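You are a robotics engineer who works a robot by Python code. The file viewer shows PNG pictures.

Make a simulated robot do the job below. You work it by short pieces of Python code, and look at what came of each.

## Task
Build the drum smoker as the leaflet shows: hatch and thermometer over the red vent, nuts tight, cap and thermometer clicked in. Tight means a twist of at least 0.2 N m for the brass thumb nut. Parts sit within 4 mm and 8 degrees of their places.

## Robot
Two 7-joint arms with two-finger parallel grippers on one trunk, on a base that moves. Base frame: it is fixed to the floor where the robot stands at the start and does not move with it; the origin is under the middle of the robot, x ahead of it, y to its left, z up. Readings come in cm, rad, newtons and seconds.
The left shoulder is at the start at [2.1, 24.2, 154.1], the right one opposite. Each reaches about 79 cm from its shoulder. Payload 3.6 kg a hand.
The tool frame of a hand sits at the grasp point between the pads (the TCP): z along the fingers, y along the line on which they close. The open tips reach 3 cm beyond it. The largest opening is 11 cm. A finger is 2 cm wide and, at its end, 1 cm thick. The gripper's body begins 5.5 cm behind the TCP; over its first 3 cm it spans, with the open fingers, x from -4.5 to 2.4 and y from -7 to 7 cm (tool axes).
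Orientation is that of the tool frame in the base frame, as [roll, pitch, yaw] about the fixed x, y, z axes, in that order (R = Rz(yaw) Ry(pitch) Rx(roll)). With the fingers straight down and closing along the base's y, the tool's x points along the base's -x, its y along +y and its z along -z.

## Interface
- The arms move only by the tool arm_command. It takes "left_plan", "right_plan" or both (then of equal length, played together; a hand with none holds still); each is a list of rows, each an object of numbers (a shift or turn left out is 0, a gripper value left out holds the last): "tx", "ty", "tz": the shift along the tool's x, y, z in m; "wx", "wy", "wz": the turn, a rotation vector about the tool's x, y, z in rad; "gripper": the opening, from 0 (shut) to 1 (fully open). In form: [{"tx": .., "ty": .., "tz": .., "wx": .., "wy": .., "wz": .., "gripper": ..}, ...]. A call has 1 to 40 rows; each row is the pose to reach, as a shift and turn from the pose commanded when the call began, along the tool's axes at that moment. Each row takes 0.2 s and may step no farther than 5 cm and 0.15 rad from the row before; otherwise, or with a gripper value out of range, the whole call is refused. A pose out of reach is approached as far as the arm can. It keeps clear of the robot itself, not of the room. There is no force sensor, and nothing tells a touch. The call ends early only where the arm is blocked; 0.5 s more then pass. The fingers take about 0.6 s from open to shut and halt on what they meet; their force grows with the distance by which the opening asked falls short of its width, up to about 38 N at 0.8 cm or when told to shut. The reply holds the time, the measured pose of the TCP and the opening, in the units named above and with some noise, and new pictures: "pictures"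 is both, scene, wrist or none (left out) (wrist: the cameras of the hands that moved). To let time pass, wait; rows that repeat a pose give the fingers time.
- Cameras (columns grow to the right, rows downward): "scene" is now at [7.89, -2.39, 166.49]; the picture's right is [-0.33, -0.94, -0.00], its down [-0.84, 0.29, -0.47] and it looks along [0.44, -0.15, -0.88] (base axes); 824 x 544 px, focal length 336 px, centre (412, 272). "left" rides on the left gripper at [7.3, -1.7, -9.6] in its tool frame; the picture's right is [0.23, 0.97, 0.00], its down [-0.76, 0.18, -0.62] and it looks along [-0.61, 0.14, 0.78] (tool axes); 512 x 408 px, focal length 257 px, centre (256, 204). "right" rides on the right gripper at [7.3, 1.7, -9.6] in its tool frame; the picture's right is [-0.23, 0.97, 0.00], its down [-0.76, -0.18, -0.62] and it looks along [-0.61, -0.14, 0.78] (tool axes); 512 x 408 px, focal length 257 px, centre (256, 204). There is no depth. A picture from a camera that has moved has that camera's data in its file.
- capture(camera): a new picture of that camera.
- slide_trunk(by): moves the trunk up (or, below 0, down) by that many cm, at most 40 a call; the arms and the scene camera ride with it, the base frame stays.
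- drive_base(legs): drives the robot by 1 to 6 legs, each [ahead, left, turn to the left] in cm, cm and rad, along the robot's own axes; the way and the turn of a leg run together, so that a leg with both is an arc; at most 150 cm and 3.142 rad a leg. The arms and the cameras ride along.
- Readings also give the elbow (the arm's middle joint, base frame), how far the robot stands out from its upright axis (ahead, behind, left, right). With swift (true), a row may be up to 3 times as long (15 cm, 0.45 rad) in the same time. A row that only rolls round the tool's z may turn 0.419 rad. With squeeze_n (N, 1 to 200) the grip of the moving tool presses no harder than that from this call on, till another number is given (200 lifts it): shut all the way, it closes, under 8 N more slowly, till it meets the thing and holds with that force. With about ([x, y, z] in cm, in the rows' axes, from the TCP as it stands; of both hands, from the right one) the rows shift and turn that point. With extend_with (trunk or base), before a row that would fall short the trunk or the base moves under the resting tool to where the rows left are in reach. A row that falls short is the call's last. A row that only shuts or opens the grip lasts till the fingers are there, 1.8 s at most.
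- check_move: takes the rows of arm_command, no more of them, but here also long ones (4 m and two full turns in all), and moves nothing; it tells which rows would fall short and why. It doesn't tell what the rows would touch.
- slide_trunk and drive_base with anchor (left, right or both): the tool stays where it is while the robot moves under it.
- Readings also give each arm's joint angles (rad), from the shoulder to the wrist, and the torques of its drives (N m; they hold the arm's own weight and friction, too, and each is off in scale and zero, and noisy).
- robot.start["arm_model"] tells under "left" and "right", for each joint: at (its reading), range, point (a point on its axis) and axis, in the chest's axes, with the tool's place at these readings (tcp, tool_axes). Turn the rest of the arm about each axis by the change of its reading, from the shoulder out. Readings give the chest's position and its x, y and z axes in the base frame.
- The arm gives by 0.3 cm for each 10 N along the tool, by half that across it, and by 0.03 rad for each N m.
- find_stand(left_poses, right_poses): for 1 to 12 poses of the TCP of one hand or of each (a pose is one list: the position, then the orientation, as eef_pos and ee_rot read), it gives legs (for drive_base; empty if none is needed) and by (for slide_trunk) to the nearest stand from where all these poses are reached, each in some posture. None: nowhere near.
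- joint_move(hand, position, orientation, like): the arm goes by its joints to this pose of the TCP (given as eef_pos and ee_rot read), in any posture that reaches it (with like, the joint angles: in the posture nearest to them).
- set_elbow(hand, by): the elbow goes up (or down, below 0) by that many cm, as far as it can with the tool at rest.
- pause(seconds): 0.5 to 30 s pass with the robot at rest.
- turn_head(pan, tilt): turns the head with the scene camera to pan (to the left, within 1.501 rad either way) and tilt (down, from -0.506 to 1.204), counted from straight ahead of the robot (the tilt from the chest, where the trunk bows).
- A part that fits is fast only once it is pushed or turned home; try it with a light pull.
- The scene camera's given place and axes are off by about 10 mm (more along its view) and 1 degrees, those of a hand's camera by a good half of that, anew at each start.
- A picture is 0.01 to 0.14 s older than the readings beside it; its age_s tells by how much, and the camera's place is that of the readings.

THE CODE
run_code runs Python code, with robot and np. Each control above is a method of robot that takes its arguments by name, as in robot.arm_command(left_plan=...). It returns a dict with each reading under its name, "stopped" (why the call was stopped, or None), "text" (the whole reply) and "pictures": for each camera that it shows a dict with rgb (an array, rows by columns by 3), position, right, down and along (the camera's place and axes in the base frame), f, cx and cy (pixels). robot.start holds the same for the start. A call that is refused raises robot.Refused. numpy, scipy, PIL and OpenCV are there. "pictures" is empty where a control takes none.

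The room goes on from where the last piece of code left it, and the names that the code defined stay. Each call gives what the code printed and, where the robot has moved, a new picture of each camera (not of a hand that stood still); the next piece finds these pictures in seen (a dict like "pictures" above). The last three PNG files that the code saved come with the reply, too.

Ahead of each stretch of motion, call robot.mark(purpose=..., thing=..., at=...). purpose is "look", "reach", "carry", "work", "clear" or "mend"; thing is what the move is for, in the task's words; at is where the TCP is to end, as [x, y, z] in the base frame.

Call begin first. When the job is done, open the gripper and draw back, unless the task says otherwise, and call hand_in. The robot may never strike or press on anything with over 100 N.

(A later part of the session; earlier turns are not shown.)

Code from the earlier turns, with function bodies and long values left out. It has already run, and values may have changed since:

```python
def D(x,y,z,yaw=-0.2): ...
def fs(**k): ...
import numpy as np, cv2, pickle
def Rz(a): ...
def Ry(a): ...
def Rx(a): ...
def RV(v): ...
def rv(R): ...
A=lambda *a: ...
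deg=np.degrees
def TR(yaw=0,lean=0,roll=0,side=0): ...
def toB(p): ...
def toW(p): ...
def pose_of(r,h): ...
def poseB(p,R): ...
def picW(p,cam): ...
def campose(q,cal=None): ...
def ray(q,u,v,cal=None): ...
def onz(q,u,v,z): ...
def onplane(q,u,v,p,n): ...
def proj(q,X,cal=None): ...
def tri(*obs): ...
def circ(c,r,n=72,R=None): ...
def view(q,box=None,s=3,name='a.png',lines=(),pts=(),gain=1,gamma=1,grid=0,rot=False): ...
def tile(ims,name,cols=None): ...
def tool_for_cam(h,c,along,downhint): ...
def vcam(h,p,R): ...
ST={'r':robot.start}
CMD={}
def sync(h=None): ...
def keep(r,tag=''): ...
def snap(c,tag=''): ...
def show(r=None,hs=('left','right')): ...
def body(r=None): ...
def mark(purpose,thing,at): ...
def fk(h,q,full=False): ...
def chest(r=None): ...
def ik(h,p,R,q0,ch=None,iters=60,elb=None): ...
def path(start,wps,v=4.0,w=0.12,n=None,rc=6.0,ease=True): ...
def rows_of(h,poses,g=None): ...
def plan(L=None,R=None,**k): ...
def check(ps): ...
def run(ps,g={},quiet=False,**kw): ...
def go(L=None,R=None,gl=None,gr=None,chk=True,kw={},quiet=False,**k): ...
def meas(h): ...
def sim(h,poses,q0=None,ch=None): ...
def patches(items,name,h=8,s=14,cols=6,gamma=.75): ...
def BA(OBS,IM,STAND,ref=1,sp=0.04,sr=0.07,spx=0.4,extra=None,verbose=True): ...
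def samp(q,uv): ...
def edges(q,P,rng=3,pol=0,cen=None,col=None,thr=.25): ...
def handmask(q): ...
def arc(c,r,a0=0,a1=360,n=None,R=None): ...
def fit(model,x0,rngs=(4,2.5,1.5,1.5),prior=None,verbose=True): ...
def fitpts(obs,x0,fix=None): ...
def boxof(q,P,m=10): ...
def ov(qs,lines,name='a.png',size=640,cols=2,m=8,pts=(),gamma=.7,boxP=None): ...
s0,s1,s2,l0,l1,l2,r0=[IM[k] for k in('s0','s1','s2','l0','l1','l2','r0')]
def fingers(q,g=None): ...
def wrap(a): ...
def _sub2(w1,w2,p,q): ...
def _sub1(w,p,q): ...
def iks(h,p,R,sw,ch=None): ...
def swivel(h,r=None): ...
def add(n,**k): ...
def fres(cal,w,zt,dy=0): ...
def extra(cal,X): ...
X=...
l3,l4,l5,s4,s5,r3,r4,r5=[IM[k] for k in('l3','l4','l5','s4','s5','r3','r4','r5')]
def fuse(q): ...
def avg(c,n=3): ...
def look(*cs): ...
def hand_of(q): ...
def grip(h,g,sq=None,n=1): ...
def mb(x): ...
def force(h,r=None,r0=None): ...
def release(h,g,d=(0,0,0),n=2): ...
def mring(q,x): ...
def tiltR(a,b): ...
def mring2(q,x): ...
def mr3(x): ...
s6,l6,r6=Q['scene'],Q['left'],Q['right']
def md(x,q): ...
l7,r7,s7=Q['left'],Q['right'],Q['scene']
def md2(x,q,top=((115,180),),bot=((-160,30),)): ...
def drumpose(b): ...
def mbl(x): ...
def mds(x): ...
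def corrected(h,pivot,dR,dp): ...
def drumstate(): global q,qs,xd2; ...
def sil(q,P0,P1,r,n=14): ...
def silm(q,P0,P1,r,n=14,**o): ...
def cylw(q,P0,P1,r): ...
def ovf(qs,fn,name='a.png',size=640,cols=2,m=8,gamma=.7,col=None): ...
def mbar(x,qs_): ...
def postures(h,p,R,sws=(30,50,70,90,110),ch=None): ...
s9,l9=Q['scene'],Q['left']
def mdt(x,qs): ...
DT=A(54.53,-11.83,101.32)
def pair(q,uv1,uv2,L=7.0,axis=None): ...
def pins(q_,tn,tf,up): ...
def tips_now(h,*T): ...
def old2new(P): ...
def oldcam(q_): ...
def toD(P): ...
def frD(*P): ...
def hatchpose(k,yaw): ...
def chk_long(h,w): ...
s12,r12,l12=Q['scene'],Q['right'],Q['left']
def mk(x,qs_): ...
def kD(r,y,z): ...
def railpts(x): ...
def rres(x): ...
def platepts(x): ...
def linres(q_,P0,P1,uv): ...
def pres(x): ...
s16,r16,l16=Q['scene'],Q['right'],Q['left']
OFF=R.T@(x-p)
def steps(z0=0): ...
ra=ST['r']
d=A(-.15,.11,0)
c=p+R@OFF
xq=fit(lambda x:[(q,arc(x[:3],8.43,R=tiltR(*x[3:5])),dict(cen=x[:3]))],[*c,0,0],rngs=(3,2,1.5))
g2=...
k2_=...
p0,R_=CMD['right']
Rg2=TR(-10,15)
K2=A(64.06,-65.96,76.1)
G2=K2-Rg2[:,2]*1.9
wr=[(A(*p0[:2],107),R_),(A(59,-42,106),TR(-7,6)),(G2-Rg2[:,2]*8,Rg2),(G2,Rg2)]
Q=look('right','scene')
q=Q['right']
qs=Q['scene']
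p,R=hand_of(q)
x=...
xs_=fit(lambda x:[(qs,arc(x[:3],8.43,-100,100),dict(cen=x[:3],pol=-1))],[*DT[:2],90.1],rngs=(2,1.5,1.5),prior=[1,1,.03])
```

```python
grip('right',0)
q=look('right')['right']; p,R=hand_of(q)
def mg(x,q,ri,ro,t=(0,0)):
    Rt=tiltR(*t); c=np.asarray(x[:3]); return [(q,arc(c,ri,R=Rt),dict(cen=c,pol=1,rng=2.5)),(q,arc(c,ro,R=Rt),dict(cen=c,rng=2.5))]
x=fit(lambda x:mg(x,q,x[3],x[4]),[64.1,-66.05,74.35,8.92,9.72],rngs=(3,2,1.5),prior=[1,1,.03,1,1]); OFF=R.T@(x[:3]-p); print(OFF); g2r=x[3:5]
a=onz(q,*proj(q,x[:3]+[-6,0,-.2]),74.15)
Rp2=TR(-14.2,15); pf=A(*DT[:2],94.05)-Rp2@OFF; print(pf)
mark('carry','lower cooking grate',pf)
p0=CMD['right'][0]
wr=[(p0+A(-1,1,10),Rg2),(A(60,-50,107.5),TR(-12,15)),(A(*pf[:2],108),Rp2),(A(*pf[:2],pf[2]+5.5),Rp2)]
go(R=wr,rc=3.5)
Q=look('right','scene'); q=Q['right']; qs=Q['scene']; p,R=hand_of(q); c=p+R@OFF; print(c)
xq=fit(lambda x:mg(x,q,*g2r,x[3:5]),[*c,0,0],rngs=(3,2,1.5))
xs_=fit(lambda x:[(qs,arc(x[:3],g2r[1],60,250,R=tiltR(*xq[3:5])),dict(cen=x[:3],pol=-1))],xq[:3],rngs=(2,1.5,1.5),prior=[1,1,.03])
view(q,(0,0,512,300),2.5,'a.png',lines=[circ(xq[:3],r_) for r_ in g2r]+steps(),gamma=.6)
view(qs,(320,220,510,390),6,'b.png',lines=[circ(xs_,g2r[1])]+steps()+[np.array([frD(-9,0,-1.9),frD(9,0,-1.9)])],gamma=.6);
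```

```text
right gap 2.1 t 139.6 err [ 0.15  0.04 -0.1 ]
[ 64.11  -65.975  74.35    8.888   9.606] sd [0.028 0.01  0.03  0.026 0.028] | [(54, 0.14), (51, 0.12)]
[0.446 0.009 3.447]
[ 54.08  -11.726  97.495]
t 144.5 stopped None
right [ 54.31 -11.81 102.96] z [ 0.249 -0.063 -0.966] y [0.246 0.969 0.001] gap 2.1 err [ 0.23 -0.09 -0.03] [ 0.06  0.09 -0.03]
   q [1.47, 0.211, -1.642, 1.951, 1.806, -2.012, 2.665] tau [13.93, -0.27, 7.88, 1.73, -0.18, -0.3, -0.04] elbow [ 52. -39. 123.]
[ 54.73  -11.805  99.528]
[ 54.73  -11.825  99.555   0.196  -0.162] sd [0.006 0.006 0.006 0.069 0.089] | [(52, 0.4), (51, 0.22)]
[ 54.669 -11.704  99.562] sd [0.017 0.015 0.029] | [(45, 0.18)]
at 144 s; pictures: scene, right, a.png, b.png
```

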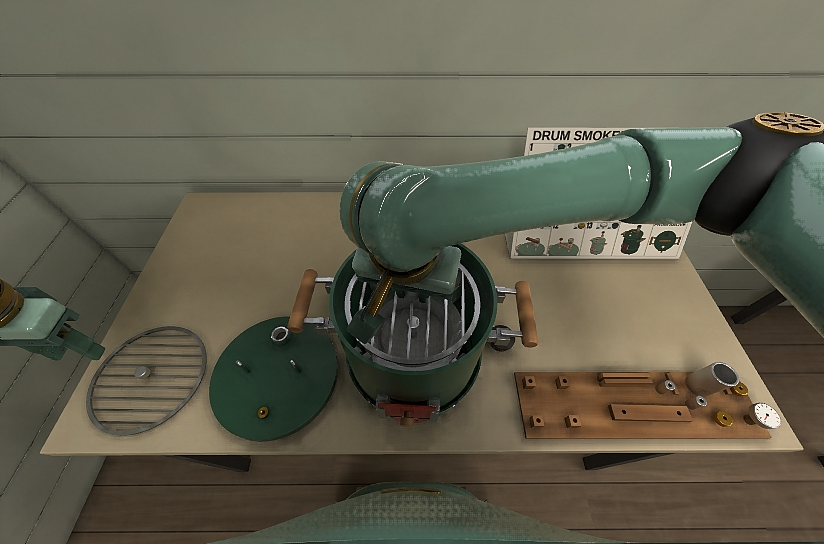

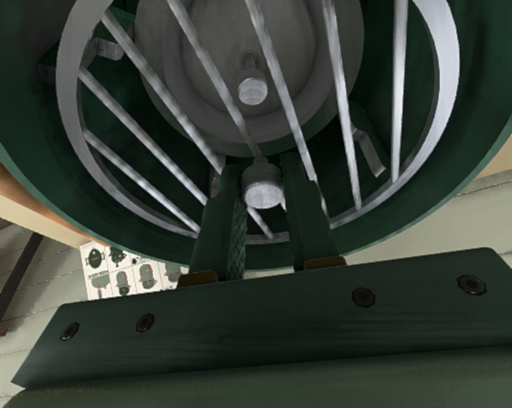

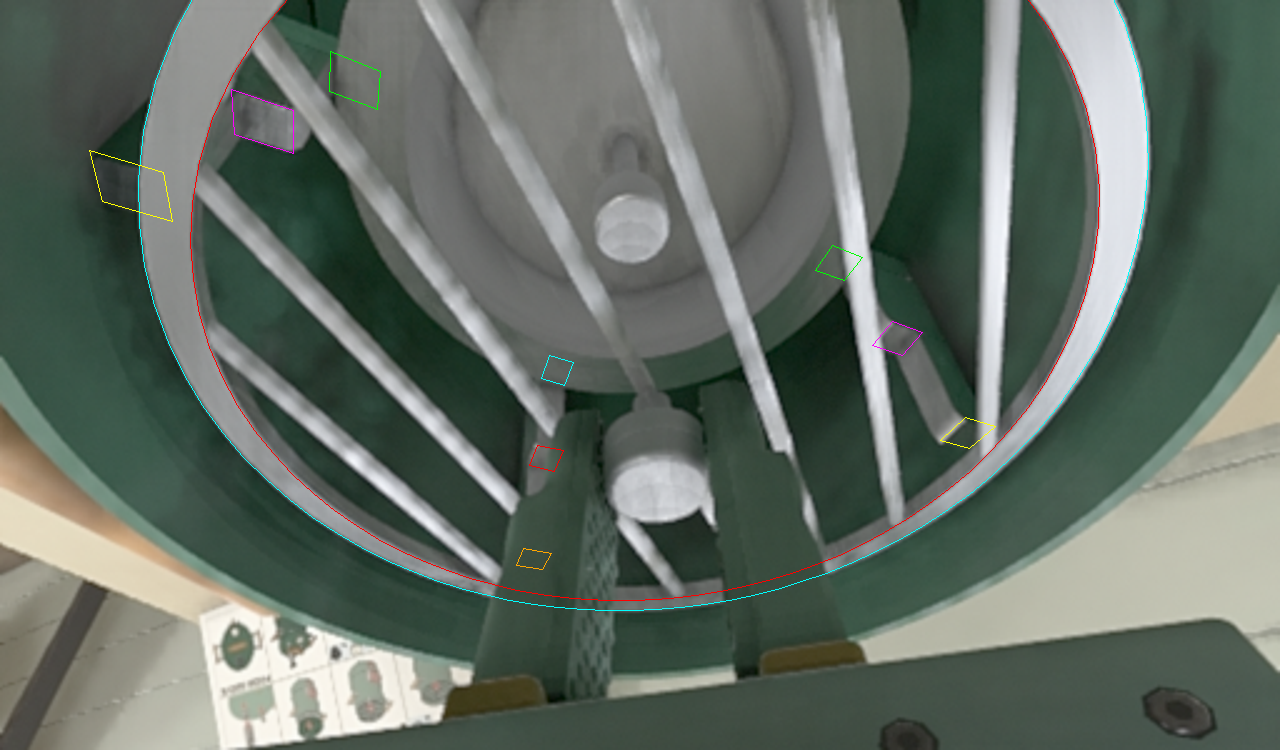

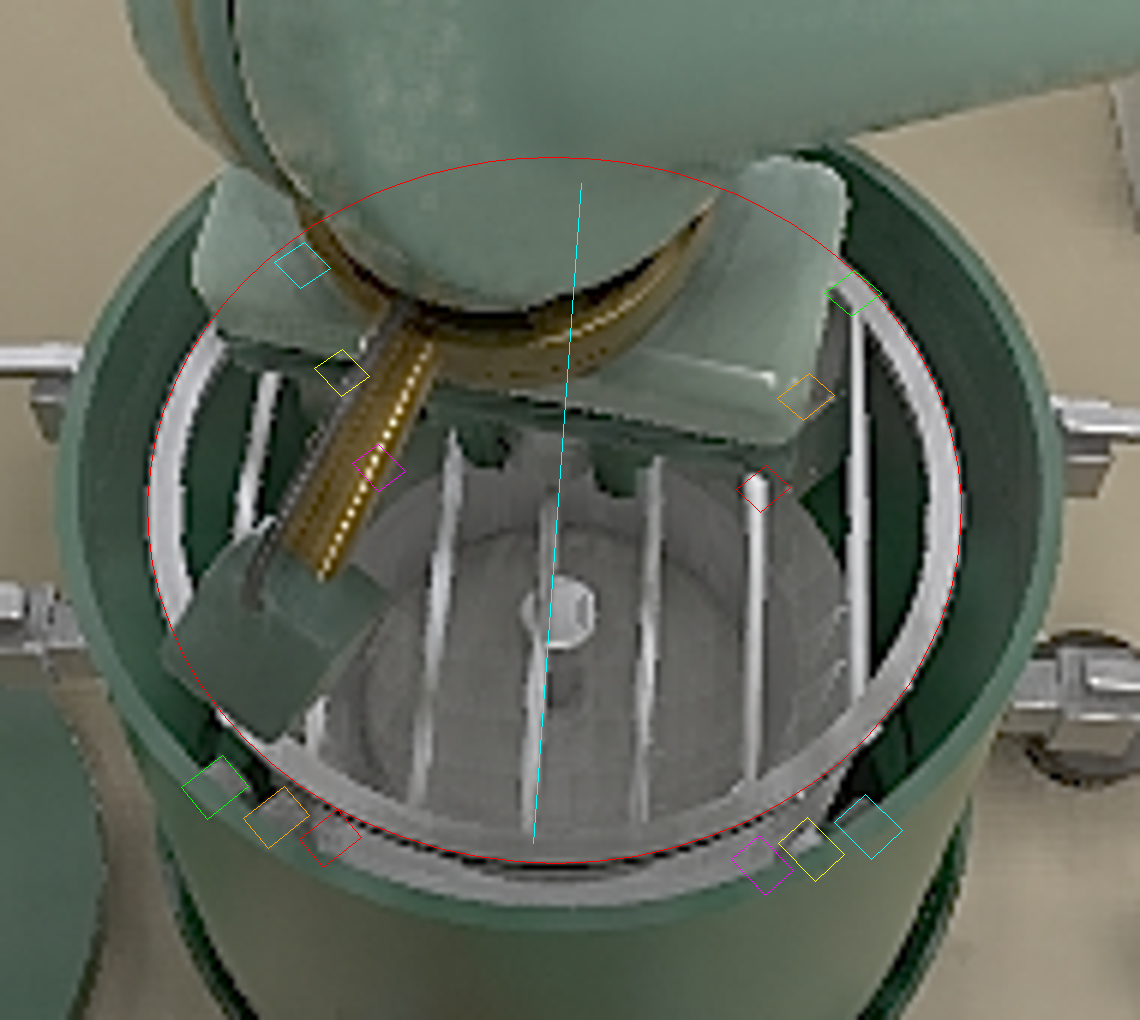

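```python
ra=ST['r']; p0,R_=CMD['right']; d=A(-.15,-.14,0)
go(R=[(p0+d-A(0,0,1),R_),(p0+d-A(0,0,5.7),R_)],v=1.1,rc=0); print(force('right',r0=ra))
Q=look('right','scene'); q=Q['right']; qs=Q['scene']; p,R=hand_of(q); c=p+R@OFF; print(c)
xq=fit(lambda x:mg(x,q,*g2r,x[3:5]),[*c,0,0],rngs=(3,2,1.5))
view(q,(0,0,512,300),2.5,'a.png',lines=[circ(xq[:3],r_) for r_ in g2r]+steps(),gamma=.6)
g1=fitpts([(l16,[(158.5,82),(257,185),(358,90)]),(s16,[(86.5,405),(178,326),(207,358),(122,436)])],[52.5,43,74.3,10.8],fix={2:74.35})
g1=fit(lambda x:sum([mg(x,q_,x[3]-.72,x[3]) for q_ in(l16,l9,l12)],[]),g1,rngs=(2,1.5,1.5),prior=[1,1,.05,1])
k1_=fit(lambda x:[(q_,arc(x[:3],1.06,n=24),dict(cen=x[:3],pol=-1)) for q_ in(l16,l9,l12,s16,s5)],[*g1[:2],76.75],rngs=(2,1.5,1.5))
ov([l16,s16],[circ(g1[:3],g1[3]),circ(k1_,1.06)]+[np.array([[g1[0]+d_,32,74.15],[g1[0]+d_,54,74.15]]) for d_ in(0,-4.8)],'b.png',size=700)
```

```text
t 146.2 stopped None
right [ 54.08 -11.81  97.28] z [ 0.247 -0.062 -0.967] y [0.245 0.97  0.001] gap 2.1 err [ 0.15  0.05 -0.01] [0.1  0.26 0.02]
   q [1.34, 0.216, -1.698, 1.899, 1.621, -1.939, 2.604] tau [12.87, -1.38, 6.88, 2.16, -0.28, -0.3, -0.04] elbow [ 51. -40. 119.]
(array([ 2.2, -1.8,  3. ]), array([0.27, 0.62, 0.02]))
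[ 54.478 -11.98   93.817]
[ 54.474 -11.99   93.836   0.128  -0.029] sd [0.006 0.006 0.006 0.066 0.086] | [(17, 0.16), (52, 0.09)]
[52.01 40.89 74.35 10.82] rms 0.71
[51.989 40.952 74.322 10.792] sd [0.013 0.006 0.028 0.011] | [(57, 0.29), (56, 0.26), (58, 0.25), (55, 0.33), (28, 0.37), (26, 0.35)]
[52.039 40.922 76.626] sd [0.015 0.014 0.027] | [(24, 0.27), (24, 0.52), (24, 0.38), (21, 0.14), (19, 0.61)]
at 146 s; pictures: scene, right, a.png, b.png
```

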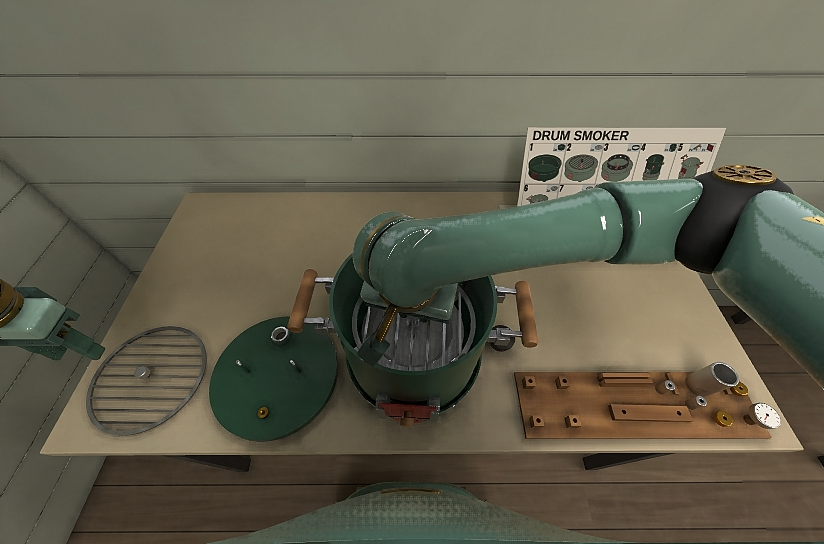

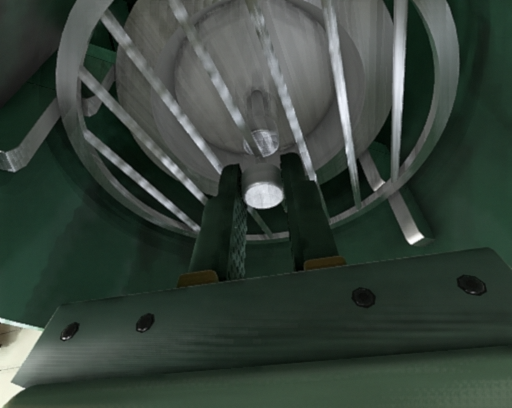

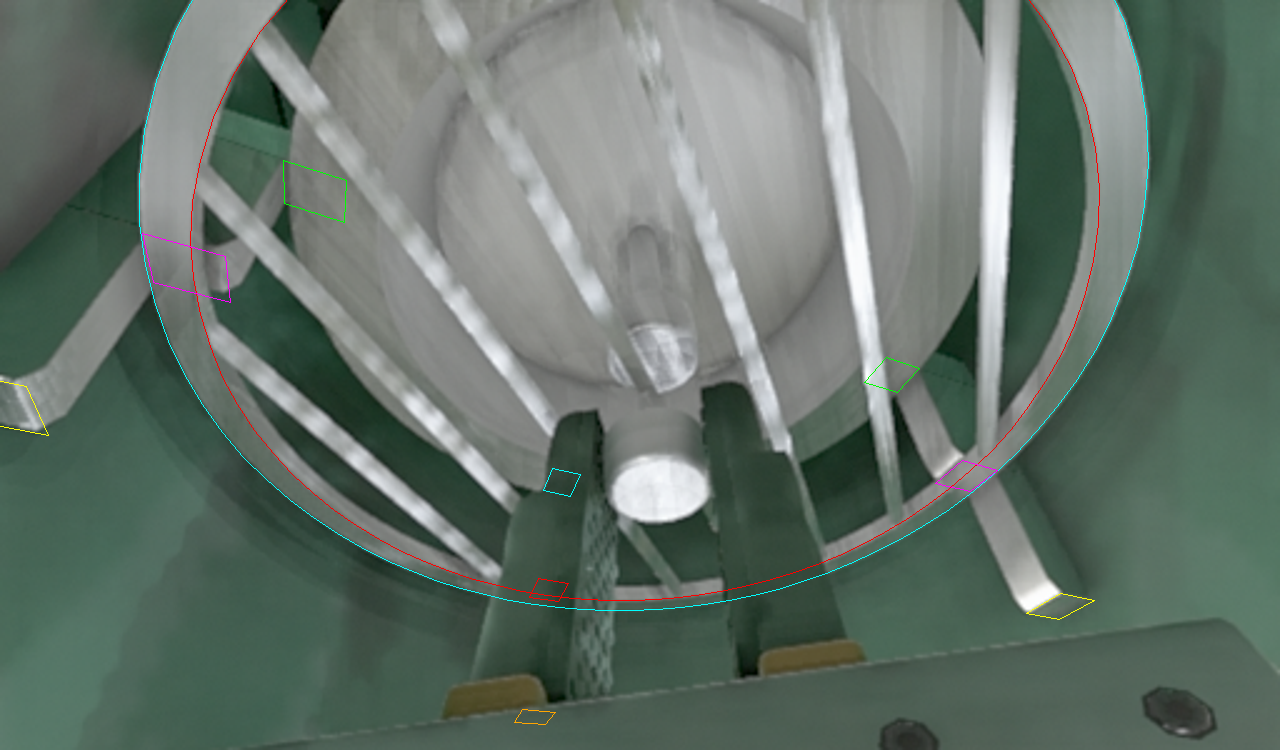

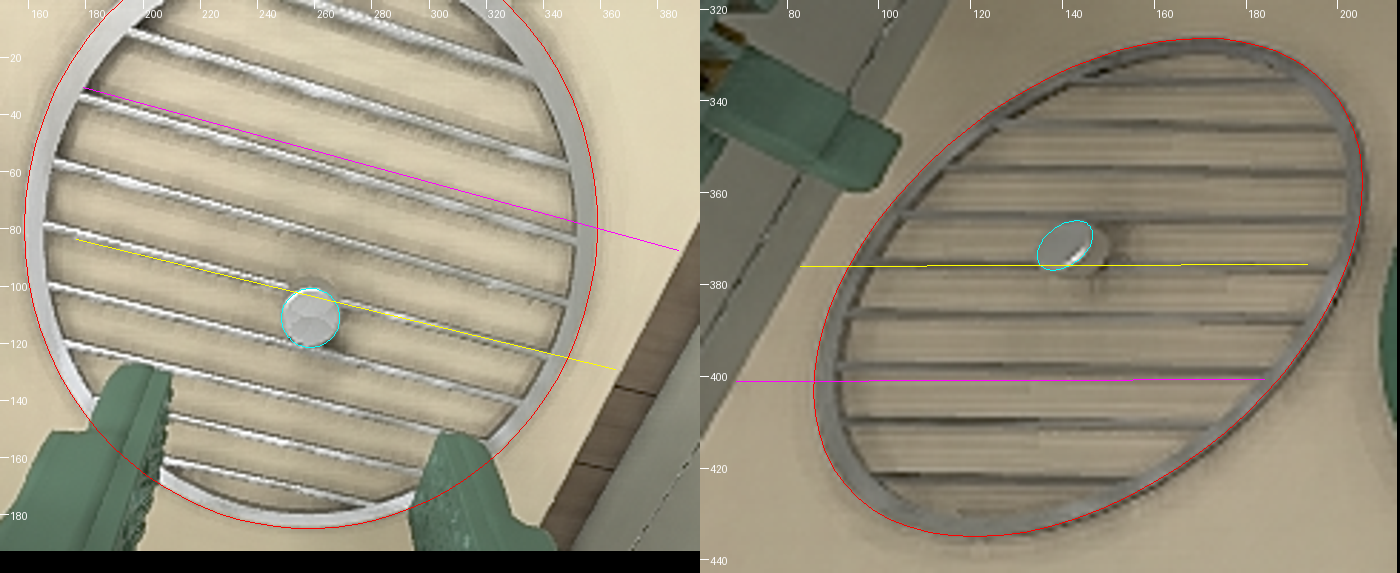

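```python
p0,R_=CMD['right']
mark('clear','lower cooking grate',A(*p0[:2],106))
go(R=[(p0+A(0,.05,-.15),R_)],quiet=True); print(force('right',r0=ra),meas('right')[0]-CMD['right'][0])
release('right',0.38,(0,0,.2))
G1=A(52.02,40.93,77.85); Rg1=TR(0,0)
mark('reach','upper cooking grate',G1)
go([(G1+A(0,0,6),Rg1),(G1,Rg1)],[(A(*p0[:2],107),R_),(A(52,-42,106),TR(-6,4)),(A(46,-62,96),TR(0,0))],gl=.38,rc=3.5)
Q=look(); q=Q['left']; qs=Q['scene']; r17=Q['right']; p,R=hand_of(q)
x=fit(lambda x:mg(x,q,10.08,10.8),[52.02,40.93,74.32],rngs=(4,3,2,1.5)); print(R.T@(x-p))
xs_=fit(lambda x:[(qs,arc(x[:3],g2r[1],-110,110),dict(cen=x[:3],pol=-1))],[*DT[:2],93.85],rngs=(2,1.5,1.5),prior=[1,1,.03])
view(q,(0,0,512,300),2.2,'a.png',lines=[circ(x[:3],10.8),circ(x[:3]+[0,0,2.35],1.06)]+fingers(q))
view(qs,(320,220,510,390),5,'b.png',lines=[circ(xs_,g2r[1])]+steps(),gamma=.6);
```

```text
(array([ 1.1, -3.2,  8. ]), array([ 0.09,  0.45, -0.07])) [0.118 0.181 0.195]
t 151.3 stopped None
left [52.09 40.84 77.81] z [-0.003  0.001 -1.   ] y [0.001 1.    0.001] gap 4.23 err [ 0.07 -0.09 -0.04] [ 0.03  0.17 -0.03]
   q [0.703, 1.143, -1.349, 1.223, 1.679, -0.986, 0.354] tau [7.86, 10.4, 5.07, 1.03, -0.05, -0.02, 0.03] elbow [ 31.  40. 116.]
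right [ 46.06 -62.01  95.87] z [ 0.003  0.003 -1.   ] y [0.004 1.    0.003] gap 4.2 err [ 0.06 -0.01 -0.13] [ 0.15 -0.17 -0.21]
   q [1.044, 1.674, -1.482, 1.943, 1.784, -1.264, 0.661] tau [4.37, 7.89, 6.05, 0.74, 0.0, -0.03, 0.0] elbow [ 21. -67. 129.]
[51.965 40.895 74.203] sd [0.009 0.004 0.005] | [(34, 0.11), (34, 0.22)]
[0.166 0.089 3.63 ]
[ 54.49  -11.853  93.853] sd [0.027 0.012 0.027] | [(55, 0.06)]
at 151 s; pictures: scene, right, left, a.png, b.png
```

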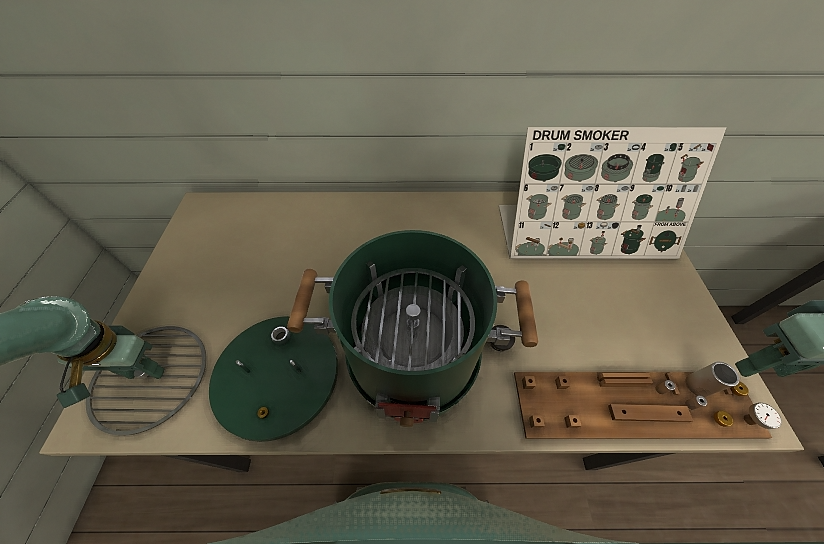

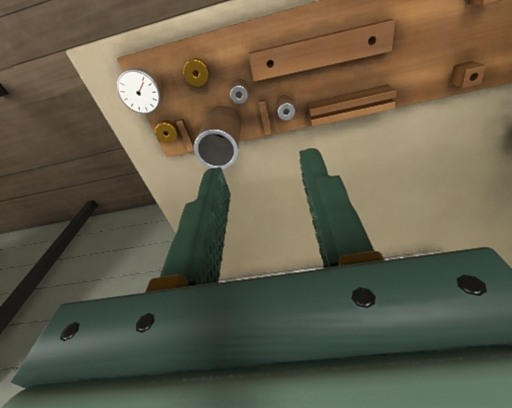

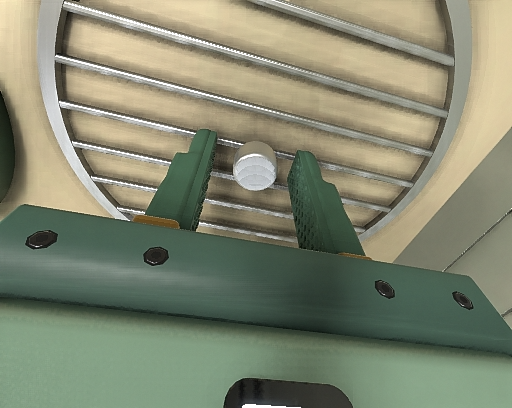

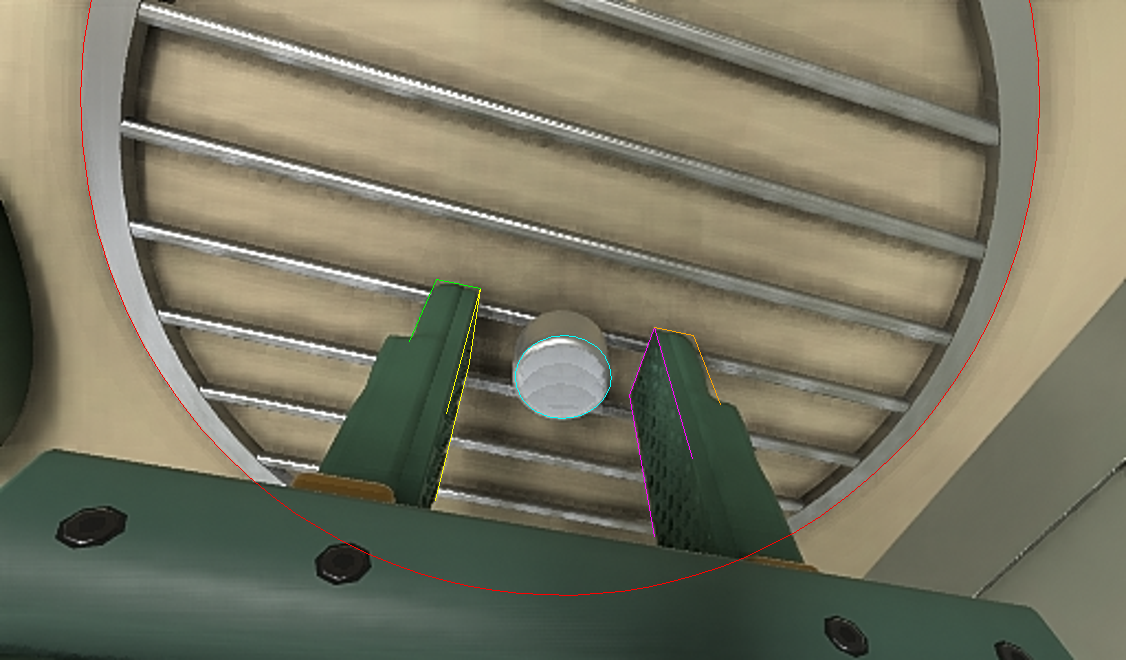

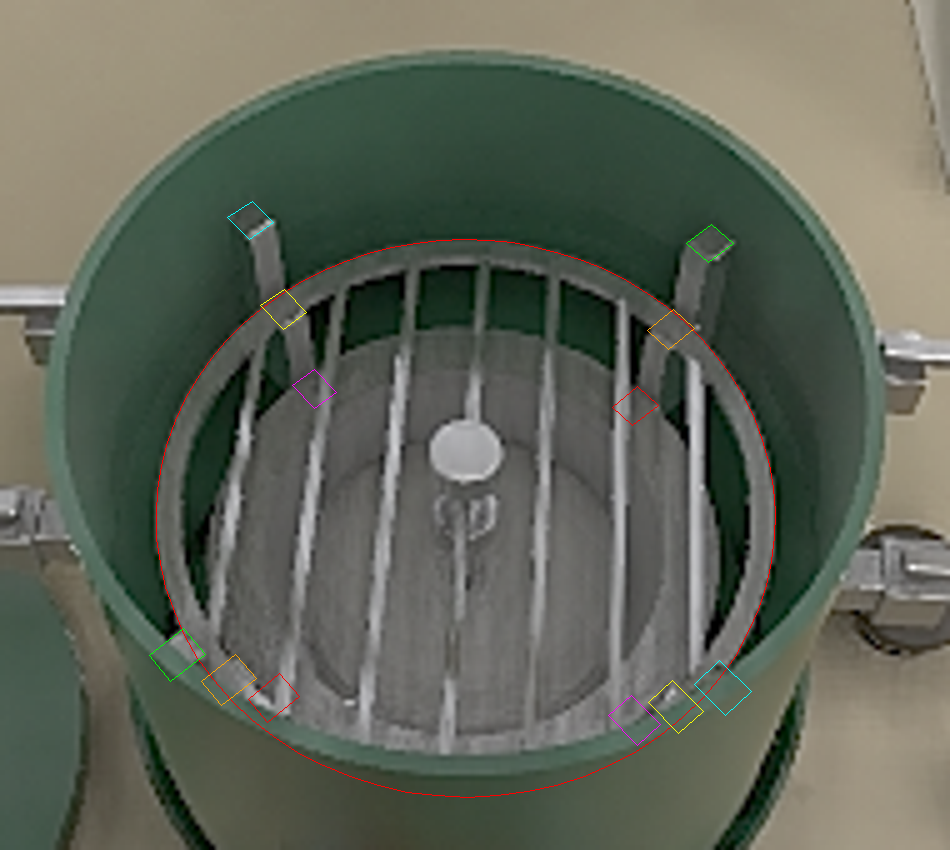

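```python
grip('left',0)
q=look('left')['left']; p,R=hand_of(q)
x=fit(lambda x:mg(x,q,10.08,10.8),x,rngs=(3,2,1.5)); OFF=R.T@(x-p); print(OFF)
a=onz(q,57,57.5,74.05); b=onz(q,431,152,74.05); print('bar yaw',deg(np.arctan2(*(b-a)[1::-1])))
Rp2=TR(-93,0); pf=A(*DT[:2],97.8)-Rp2@OFF; print(pf)
mark('carry','upper cooking grate',pf)
p0=CMD['left'][0]
wl=[(p0+A(0,0,9),Rg1),(A(53,27,107.5),TR(-45,0)),(A(*pf[:2],108),Rp2),(A(*pf[:2],pf[2]+5.0),Rp2)]
go(wl,rc=3.5)
Q=look('left','scene'); q=Q['left']; qs=Q['scene']; p,R=hand_of(q); c=p+R@OFF; print(c)
xq=fit(lambda x:mg(x,q,10.08,10.8,x[3:5]),[*c,0,0],rngs=(3,2,1.5))
xs_=fit(lambda x:[(qs,arc(x[:3],10.8,140,330,R=tiltR(*xq[3:5])),dict(cen=x[:3],pol=-1))],xq[:3],rngs=(2,1.5,1.5),prior=[1,1,.03])
view(q,(0,0,512,300),2.5,'a.png',lines=[circ(xq[:3],10.8),circ(DT,11.5),circ(DT,11.0)],gamma=.6)
view(qs,(320,220,510,390),6,'b.png',lines=[circ(xs_,10.8),circ(DT,11.5)]+[np.array([frD(-9,0,1.3),frD(9,0,1.3)])],gamma=.6);
```

```text
left gap 2.13 t 151.8 err [-0.03 -0.06  0.15]
[51.912 40.956 74.325] sd [0.008 0.004 0.004] | [(38, 0.13), (37, 0.16)]
[0.126 0.093 3.688]
bar yaw 89.32747492774872
[ 54.431 -11.951 101.488]
t 156.5 stopped None
left [ 54.47 -11.92 106.4 ] z [-0.002  0.001 -1.   ] y [ 0.998 -0.055 -0.002] gap 2.13 err [ 0.04  0.03 -0.09] [ 0.06  0.09 -0.14]
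   q [1.361, 0.204, -1.372, 1.813, 2.114, -2.208, 0.71] tau [14.06, -0.62, 8.43, 2.39, 0.03, 0.09, 0.04] elbow [ 51.  16. 121.]
[ 54.641 -11.891 102.809]
[ 54.602 -11.865 102.804  -0.53   -0.064] sd [0.016 0.034 0.006 0.284 0.12 ] | [(39, 0.15), (37, 0.16)]
[ 54.752 -11.908 102.8  ] sd [0.016 0.016 0.028] | [(44, 0.11)]
at 156 s; pictures: scene, left, a.png, b.png
```

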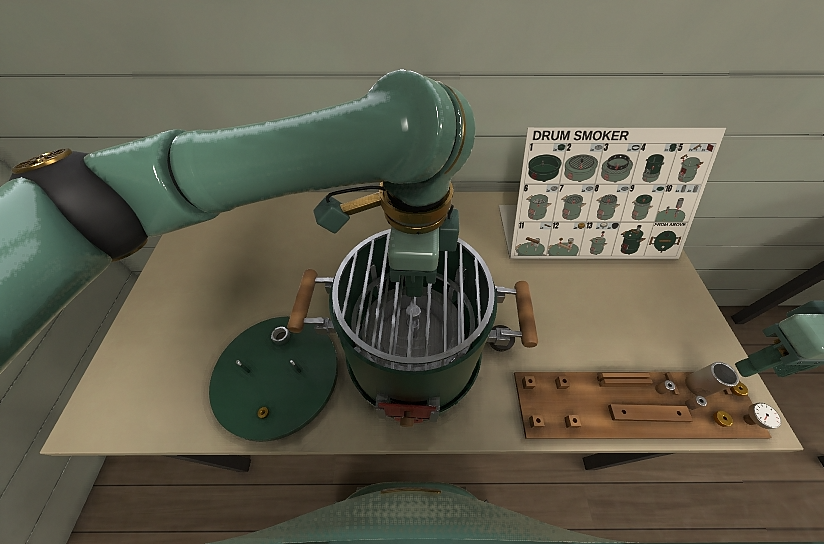

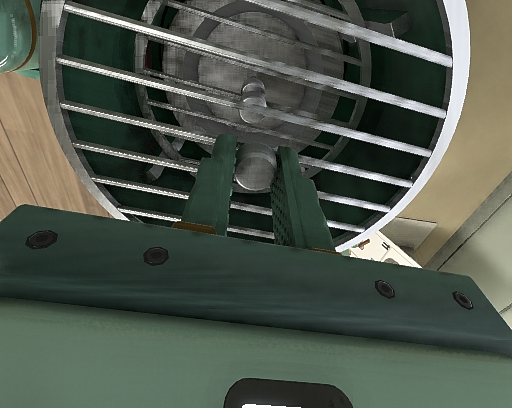

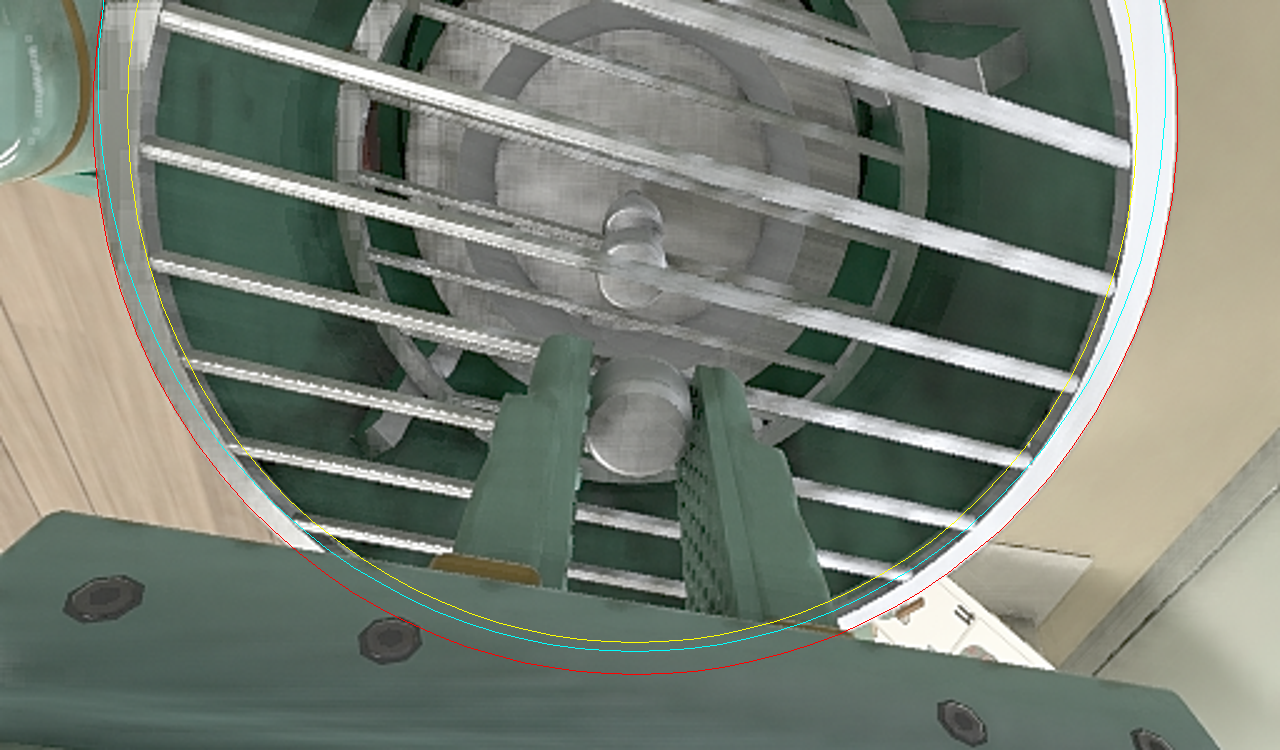

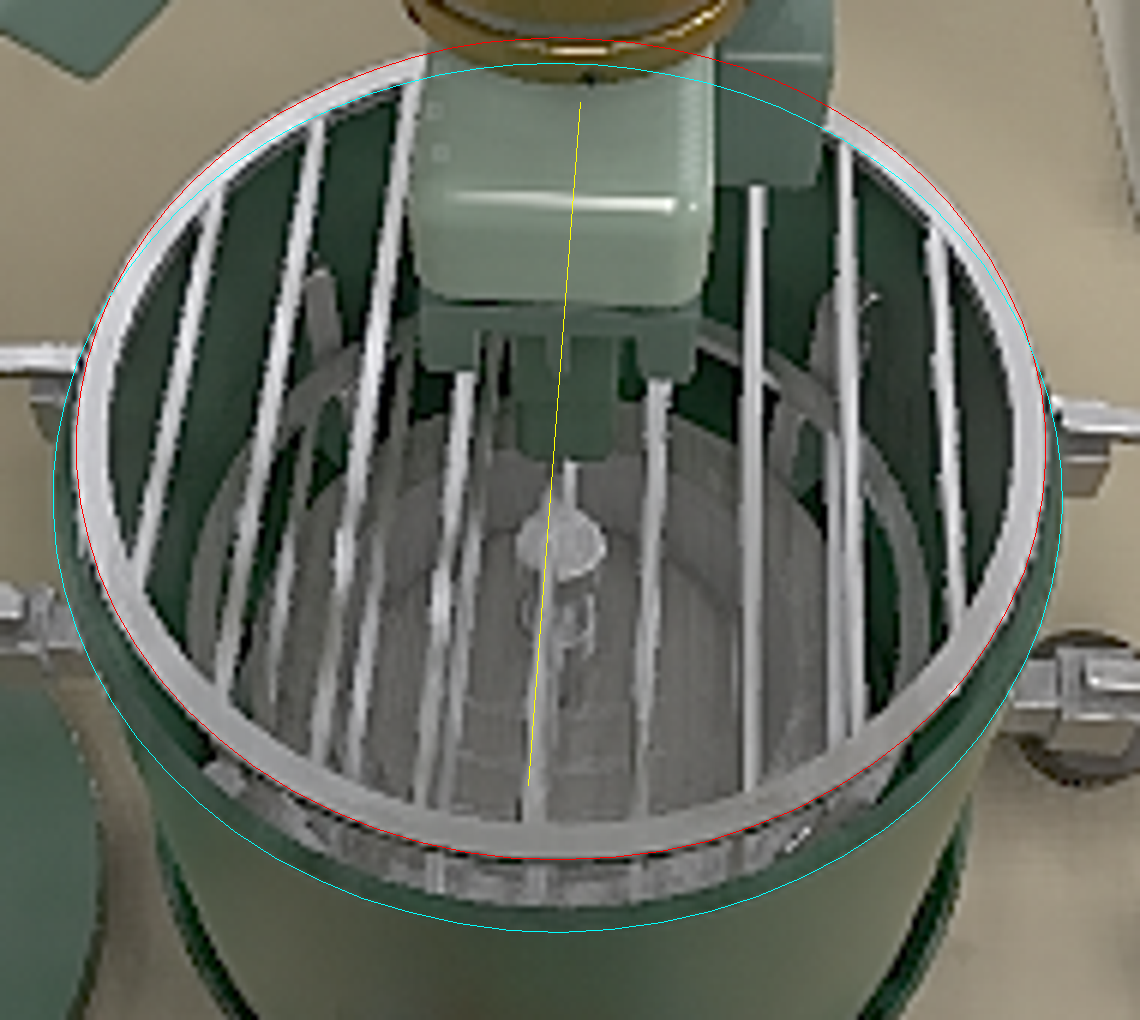

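```python
xs_=fit(lambda x:[(qs,arc(x[:3],10.8,a,b),dict(cen=x[:3],pol=-1)) for a,b in((22,70),(95,265),(290,325))]+[(qs,arc(x[:3],10.08,a,b),dict(cen=x[:3],pol=1)) for a,b in((22,120),(240,325))],xq[:3],rngs=(2,1.5,1.5))
xl=fit(lambda x:[(q,arc(x[:3],9.6,a,b),dict(cen=x[:3],pol=-1)) for a,b in((-50,45),(130,215))],[54.49,-11.85,93.85],rngs=(3,2,1.5),prior=[1,1,.05])
```

```text
[ 54.705 -11.896 102.909] sd [0.016 0.008 0.023] | [(12, 0.04), (42, 0.14), (7, 0.12), (22, 0.1), (20, 0.09)]
[ 54.431 -11.907  93.75 ] sd [0.007 0.017 0.016] | [(15, 0.08), (14, 0.08)]
at 156 s; pictures: none, as the robot has not moved
```

```python
ra=ST['r']; p0,R_=CMD['left']; d=A(-.16,.03,0)
go([(p0+d-A(0,0,.5),R_),(p0+d-A(0,0,1.75),R_)],v=.7,rc=0); F=force('left',r0=ra); print(F)
if F[0][2]<4 and meas('left')[0][2]-CMD['left'][0][2]<.25:
    go([(p0+d-A(0,0,5.2),R_)],v=1.1); print(force('left',r0=ra))
Q=look('left','scene'); q=Q['left']; qs=Q['scene']; p,R=hand_of(q); c=p+R@OFF; print(c)
view(qs,(320,220,510,390),6,'b.png',lines=[circ(c,10.8),circ(DT,11.5)],gamma=.6)
lid=fit(lambda x:[(q_,arc(x[:3],x[3],a,b),dict(cen=x[:3],pol=1)) for q_,a,b in((s6,-80,80),(s5,-80,80),(l9,-60,120),(l6,-170,-10),(l0,-80,80),(l1,-160,-20),(l12,0,120))]+[(q_,arc([*x[:2],x[4]],x[3],a,b),dict(cen=[*x[:2],x[4]],pol=1)) for q_,a,b in((s6,150,260),(s5,150,260),(s12,130,250),(l1,60,190),(l12,110,200),(l7,0,80))],[52.3,15.45,75.4,12.2,74],rngs=(3,2,1.5,1.5))
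col=fit(lambda x:[(q_,arc(x[:3],x[3],n=24),dict(cen=x[:3],pol=-1)) for q_ in(s5,s6,l0,l6,l7,l9)],[59.9,15.45,77.3,1.6],rngs=(3,2,1.5,1.5))
def lidlines(q_): return [circ(lid[:3],lid[3]),circ([*lid[:2],lid[4]],lid[3])]+cylw(q_,col[:3],A(*col[:2],lid[2]),col[3])+cylw(q_,X['studR'],A(*X['studR'][:2],lid[2]),.3)+cylw(q_,X['studL'],A(*X['studL'][:2],lid[2]),.3)+cylw(q_,X['brass'],A(*X['brass'][:2],lid[2]),.9)
ovf([l1,l7,l12,s5],lidlines,'a.png',size=700)
```

```text
t 157.7 stopped None
left [ 54.46 -12.04 104.81] z [-0.002  0.002 -1.   ] y [ 0.999 -0.054 -0.003] gap 2.13 err [ 0.19 -0.12  0.07] [ 0.12  0.14 -0.08]
   q [1.319, 0.208, -1.381, 1.81, 2.059, -2.192, 0.691] tau [13.59, -1.35, 8.44, 2.63, 0.0, 0.03, 0.03] elbow [ 51.  16. 119.]
(array([0.7, 1.1, 0.1]), array([-0.21,  0.17,  0.02]))
t 159.0 stopped None
left [ 54.23 -11.95 101.46] z [-0.     0.004 -1.   ] y [ 0.999 -0.054 -0.001] gap 2.13 err [-0.04 -0.03  0.17] [ 0.23  0.02 -0.08]
   q [1.236, 0.208, -1.395, 1.787, 1.944, -2.155, 0.635] tau [12.7, -0.63, 7.43, 3.09, 0.06, -0.03, -0.07] elbow [ 50.  16. 117.]
(array([ 2.9, -1.2,  2.3]), array([0.12, 0.52, 0.11]))
[ 54.421 -11.876  97.78 ]
[52.377 15.524 75.166 12.268 73.911] sd [0.008 0.009 0.018 0.009 0.034] | [(40, 0.11), (39, 0.16), (24, 0.22), (22, 0.27), (40, 0.31), (20, 1.55), 0, (27, 0.18), (27, 0.27), (30, 0.13), (24, 1.02), (17, 0.6), (14, 0.35)]
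[59.604 15.513 77.177  1.626] sd [0.012 0.012 0.016 0.008] | [(24, 0.07), (24, 0.15), (24, 0.27), (15, 0.15), (17, 0.32), (13, 0.49)]
at 159 s; pictures: scene, left, b.png, a.png
```

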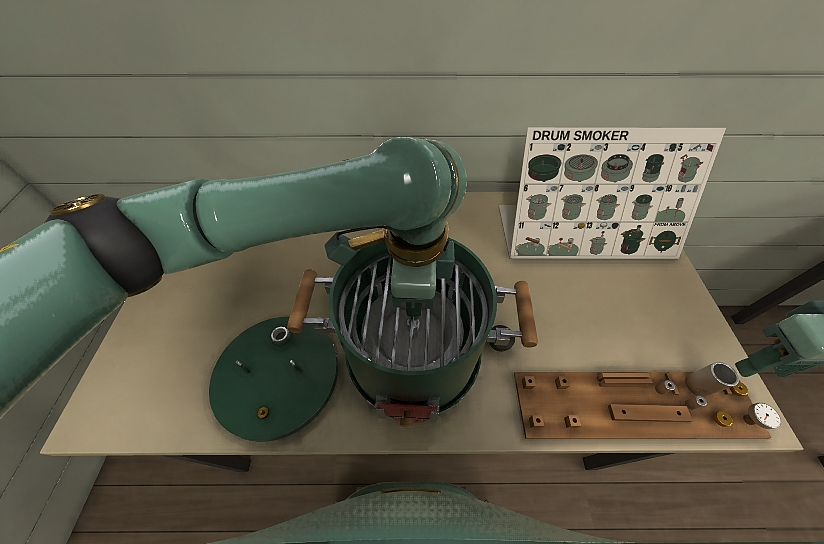

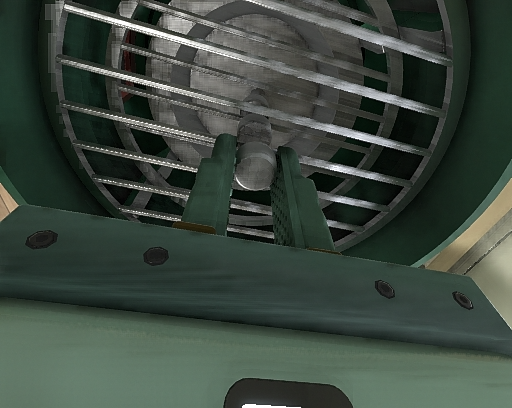

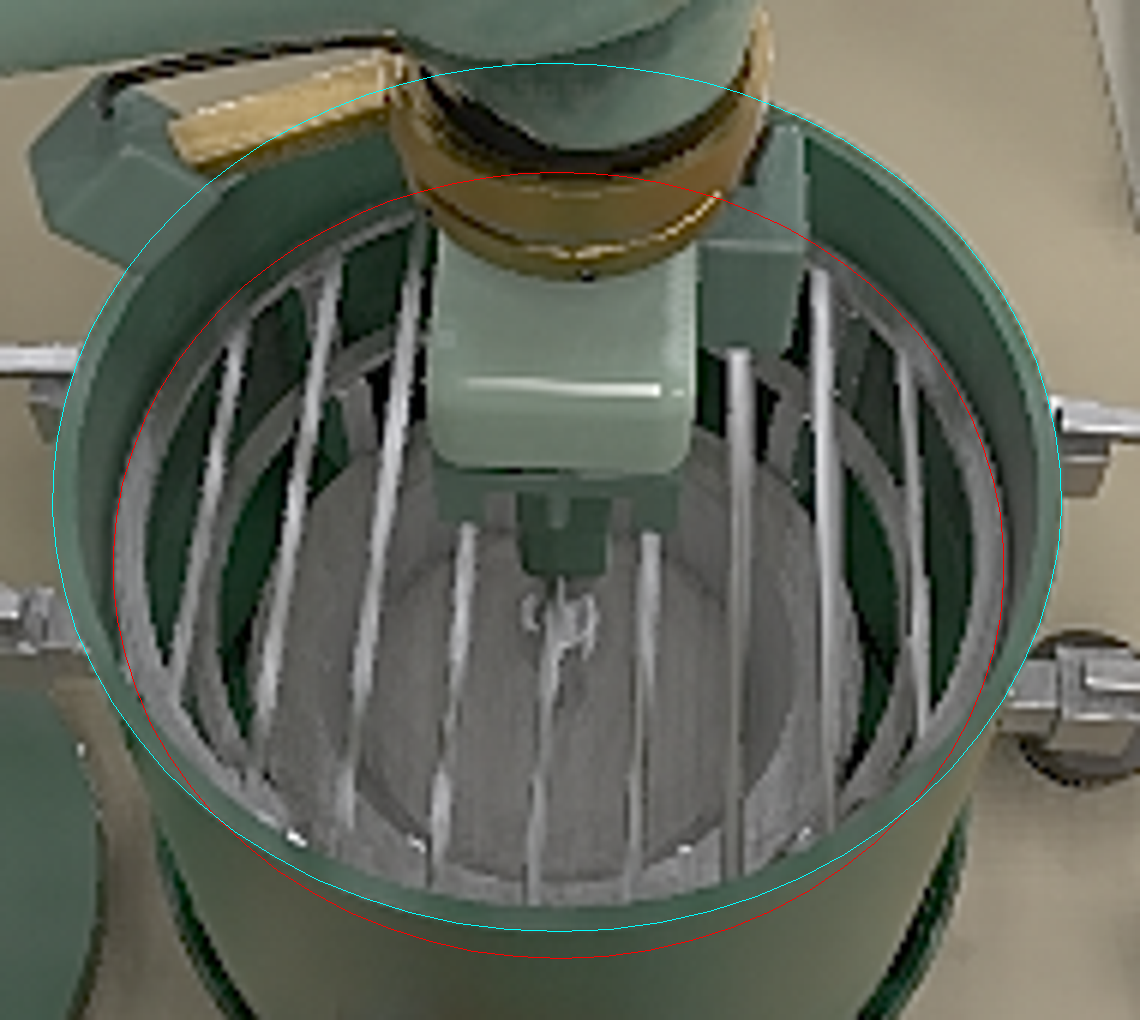

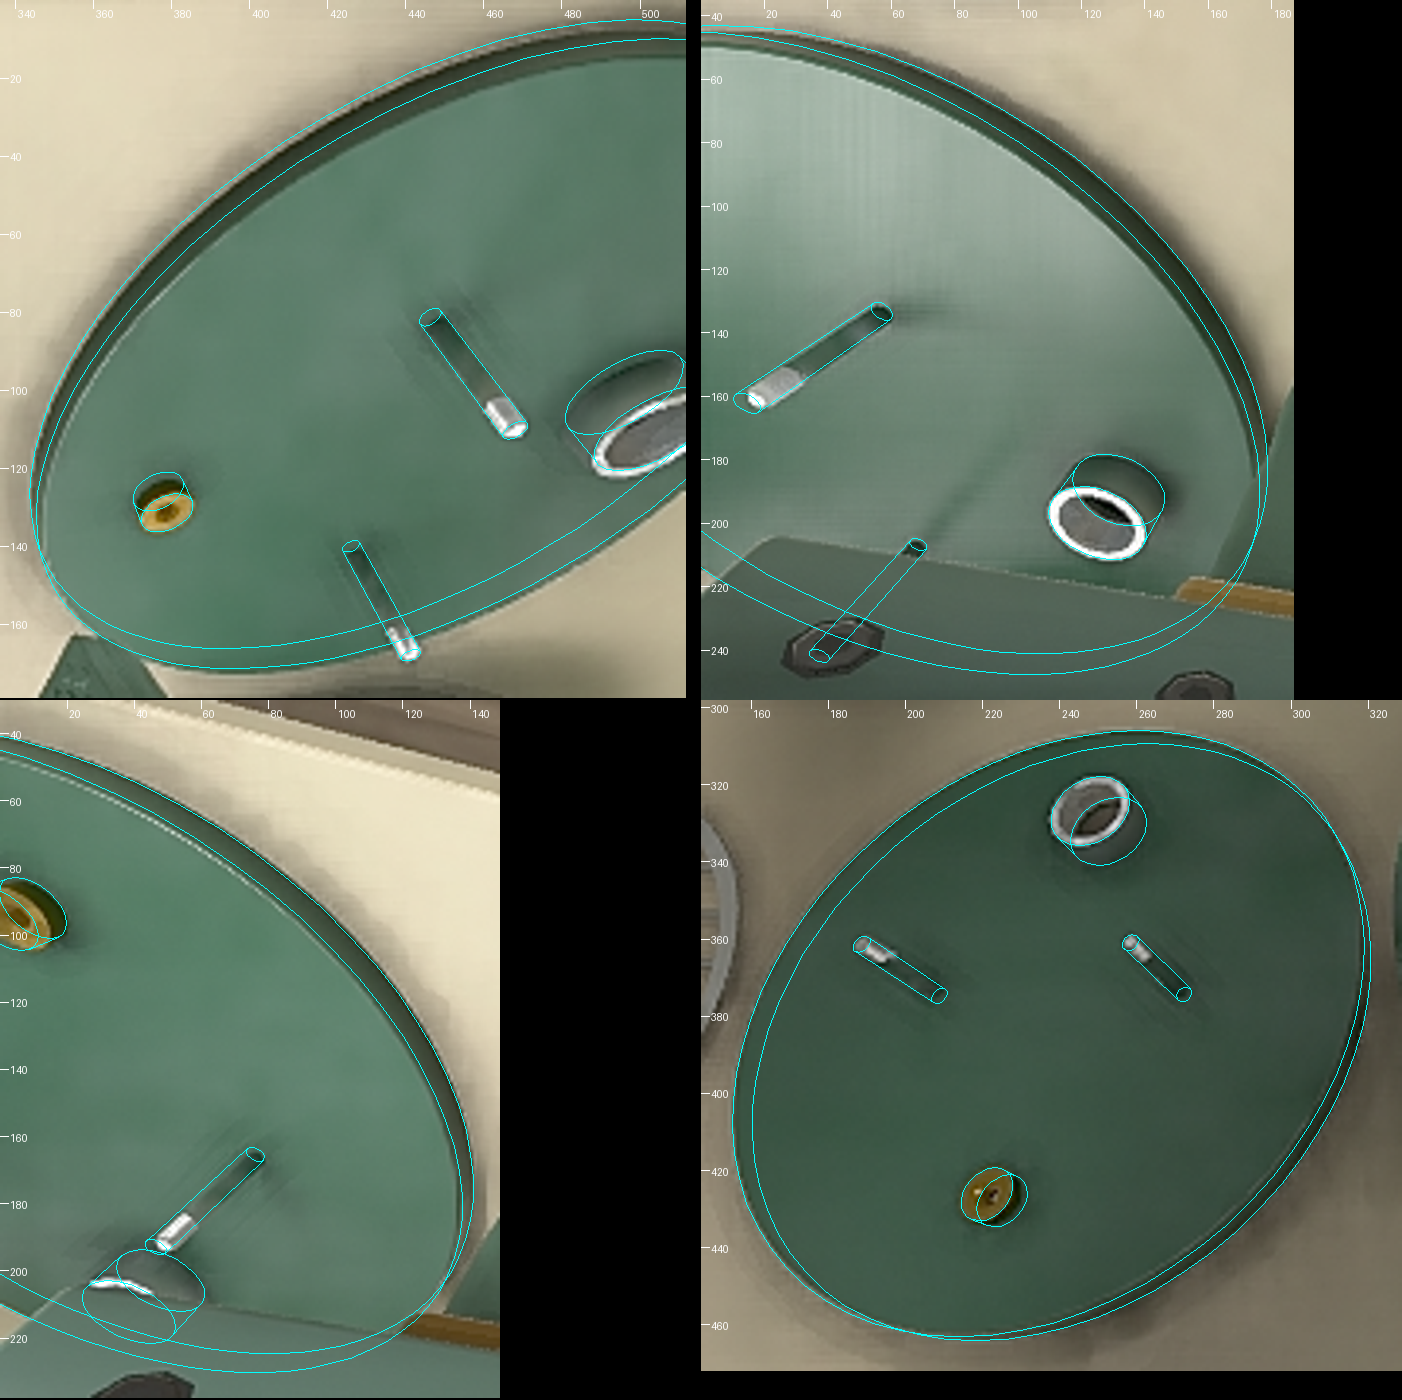

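```python
p0,R_=CMD['left']
mark('clear','upper cooking grate',A(*p0[:2],107))
release('left',0.38,(0,0,.15))
SM=(X['studR']+X['studL'])/2; Rl=TR(.3,0); GL=A(SM[0]+.03,SM[1]+.03,79.3)
mark('reach','lid',GL)
go([(A(*p0[:2],107.5),R_),(A(53,14,106),TR(-35,0)),(GL+A(0,1,14),Rl),(GL+A(0,0,5.8),Rl)],gl=[None,None,None,.6,.8,1.],rc=3.5)
Q=look('left','scene'); q=Q['left']; qs=Q['scene']; l18=q
xs_=fit(lambda x:[(qs,arc(x[:3],10.8,-110,110),dict(cen=x[:3],pol=-1)),(qs,arc(x[:3],10.08,-110,110),dict(cen=x[:3],pol=1))],[*DT[:2],97.8],rngs=(2,1.5,1.5))
view(q,(100,0,420,230),4.4,'a.png',lines=lidlines(q)+fingers(q),grid=10)
view(qs,(320,220,510,390),5,'b.png',lines=[circ(xs_,10.8),circ(DT,11.5)],gamma=.6);
```

```text
t 163.9 stopped None
left [52.23 15.52 84.99] z [-0.001 -0.002 -1.   ] y [-0.002  1.    -0.002] gap 11.01 err [-0.09  0.05 -0.11] [-0.09  0.06 -0.16]
   q [0.878, 0.965, -1.443, 1.897, 1.408, -1.473, 1.429] tau [9.05, 5.2, 6.16, 3.61, -0.01, 0.04, -0.01] elbow [ 36.  36. 115.]
[ 54.496 -11.834  97.787] sd [0.037 0.01  0.04 ] | [(55, 0.21), (51, 1.28)]
at 164 s; pictures: scene, left, a.png, b.png
```

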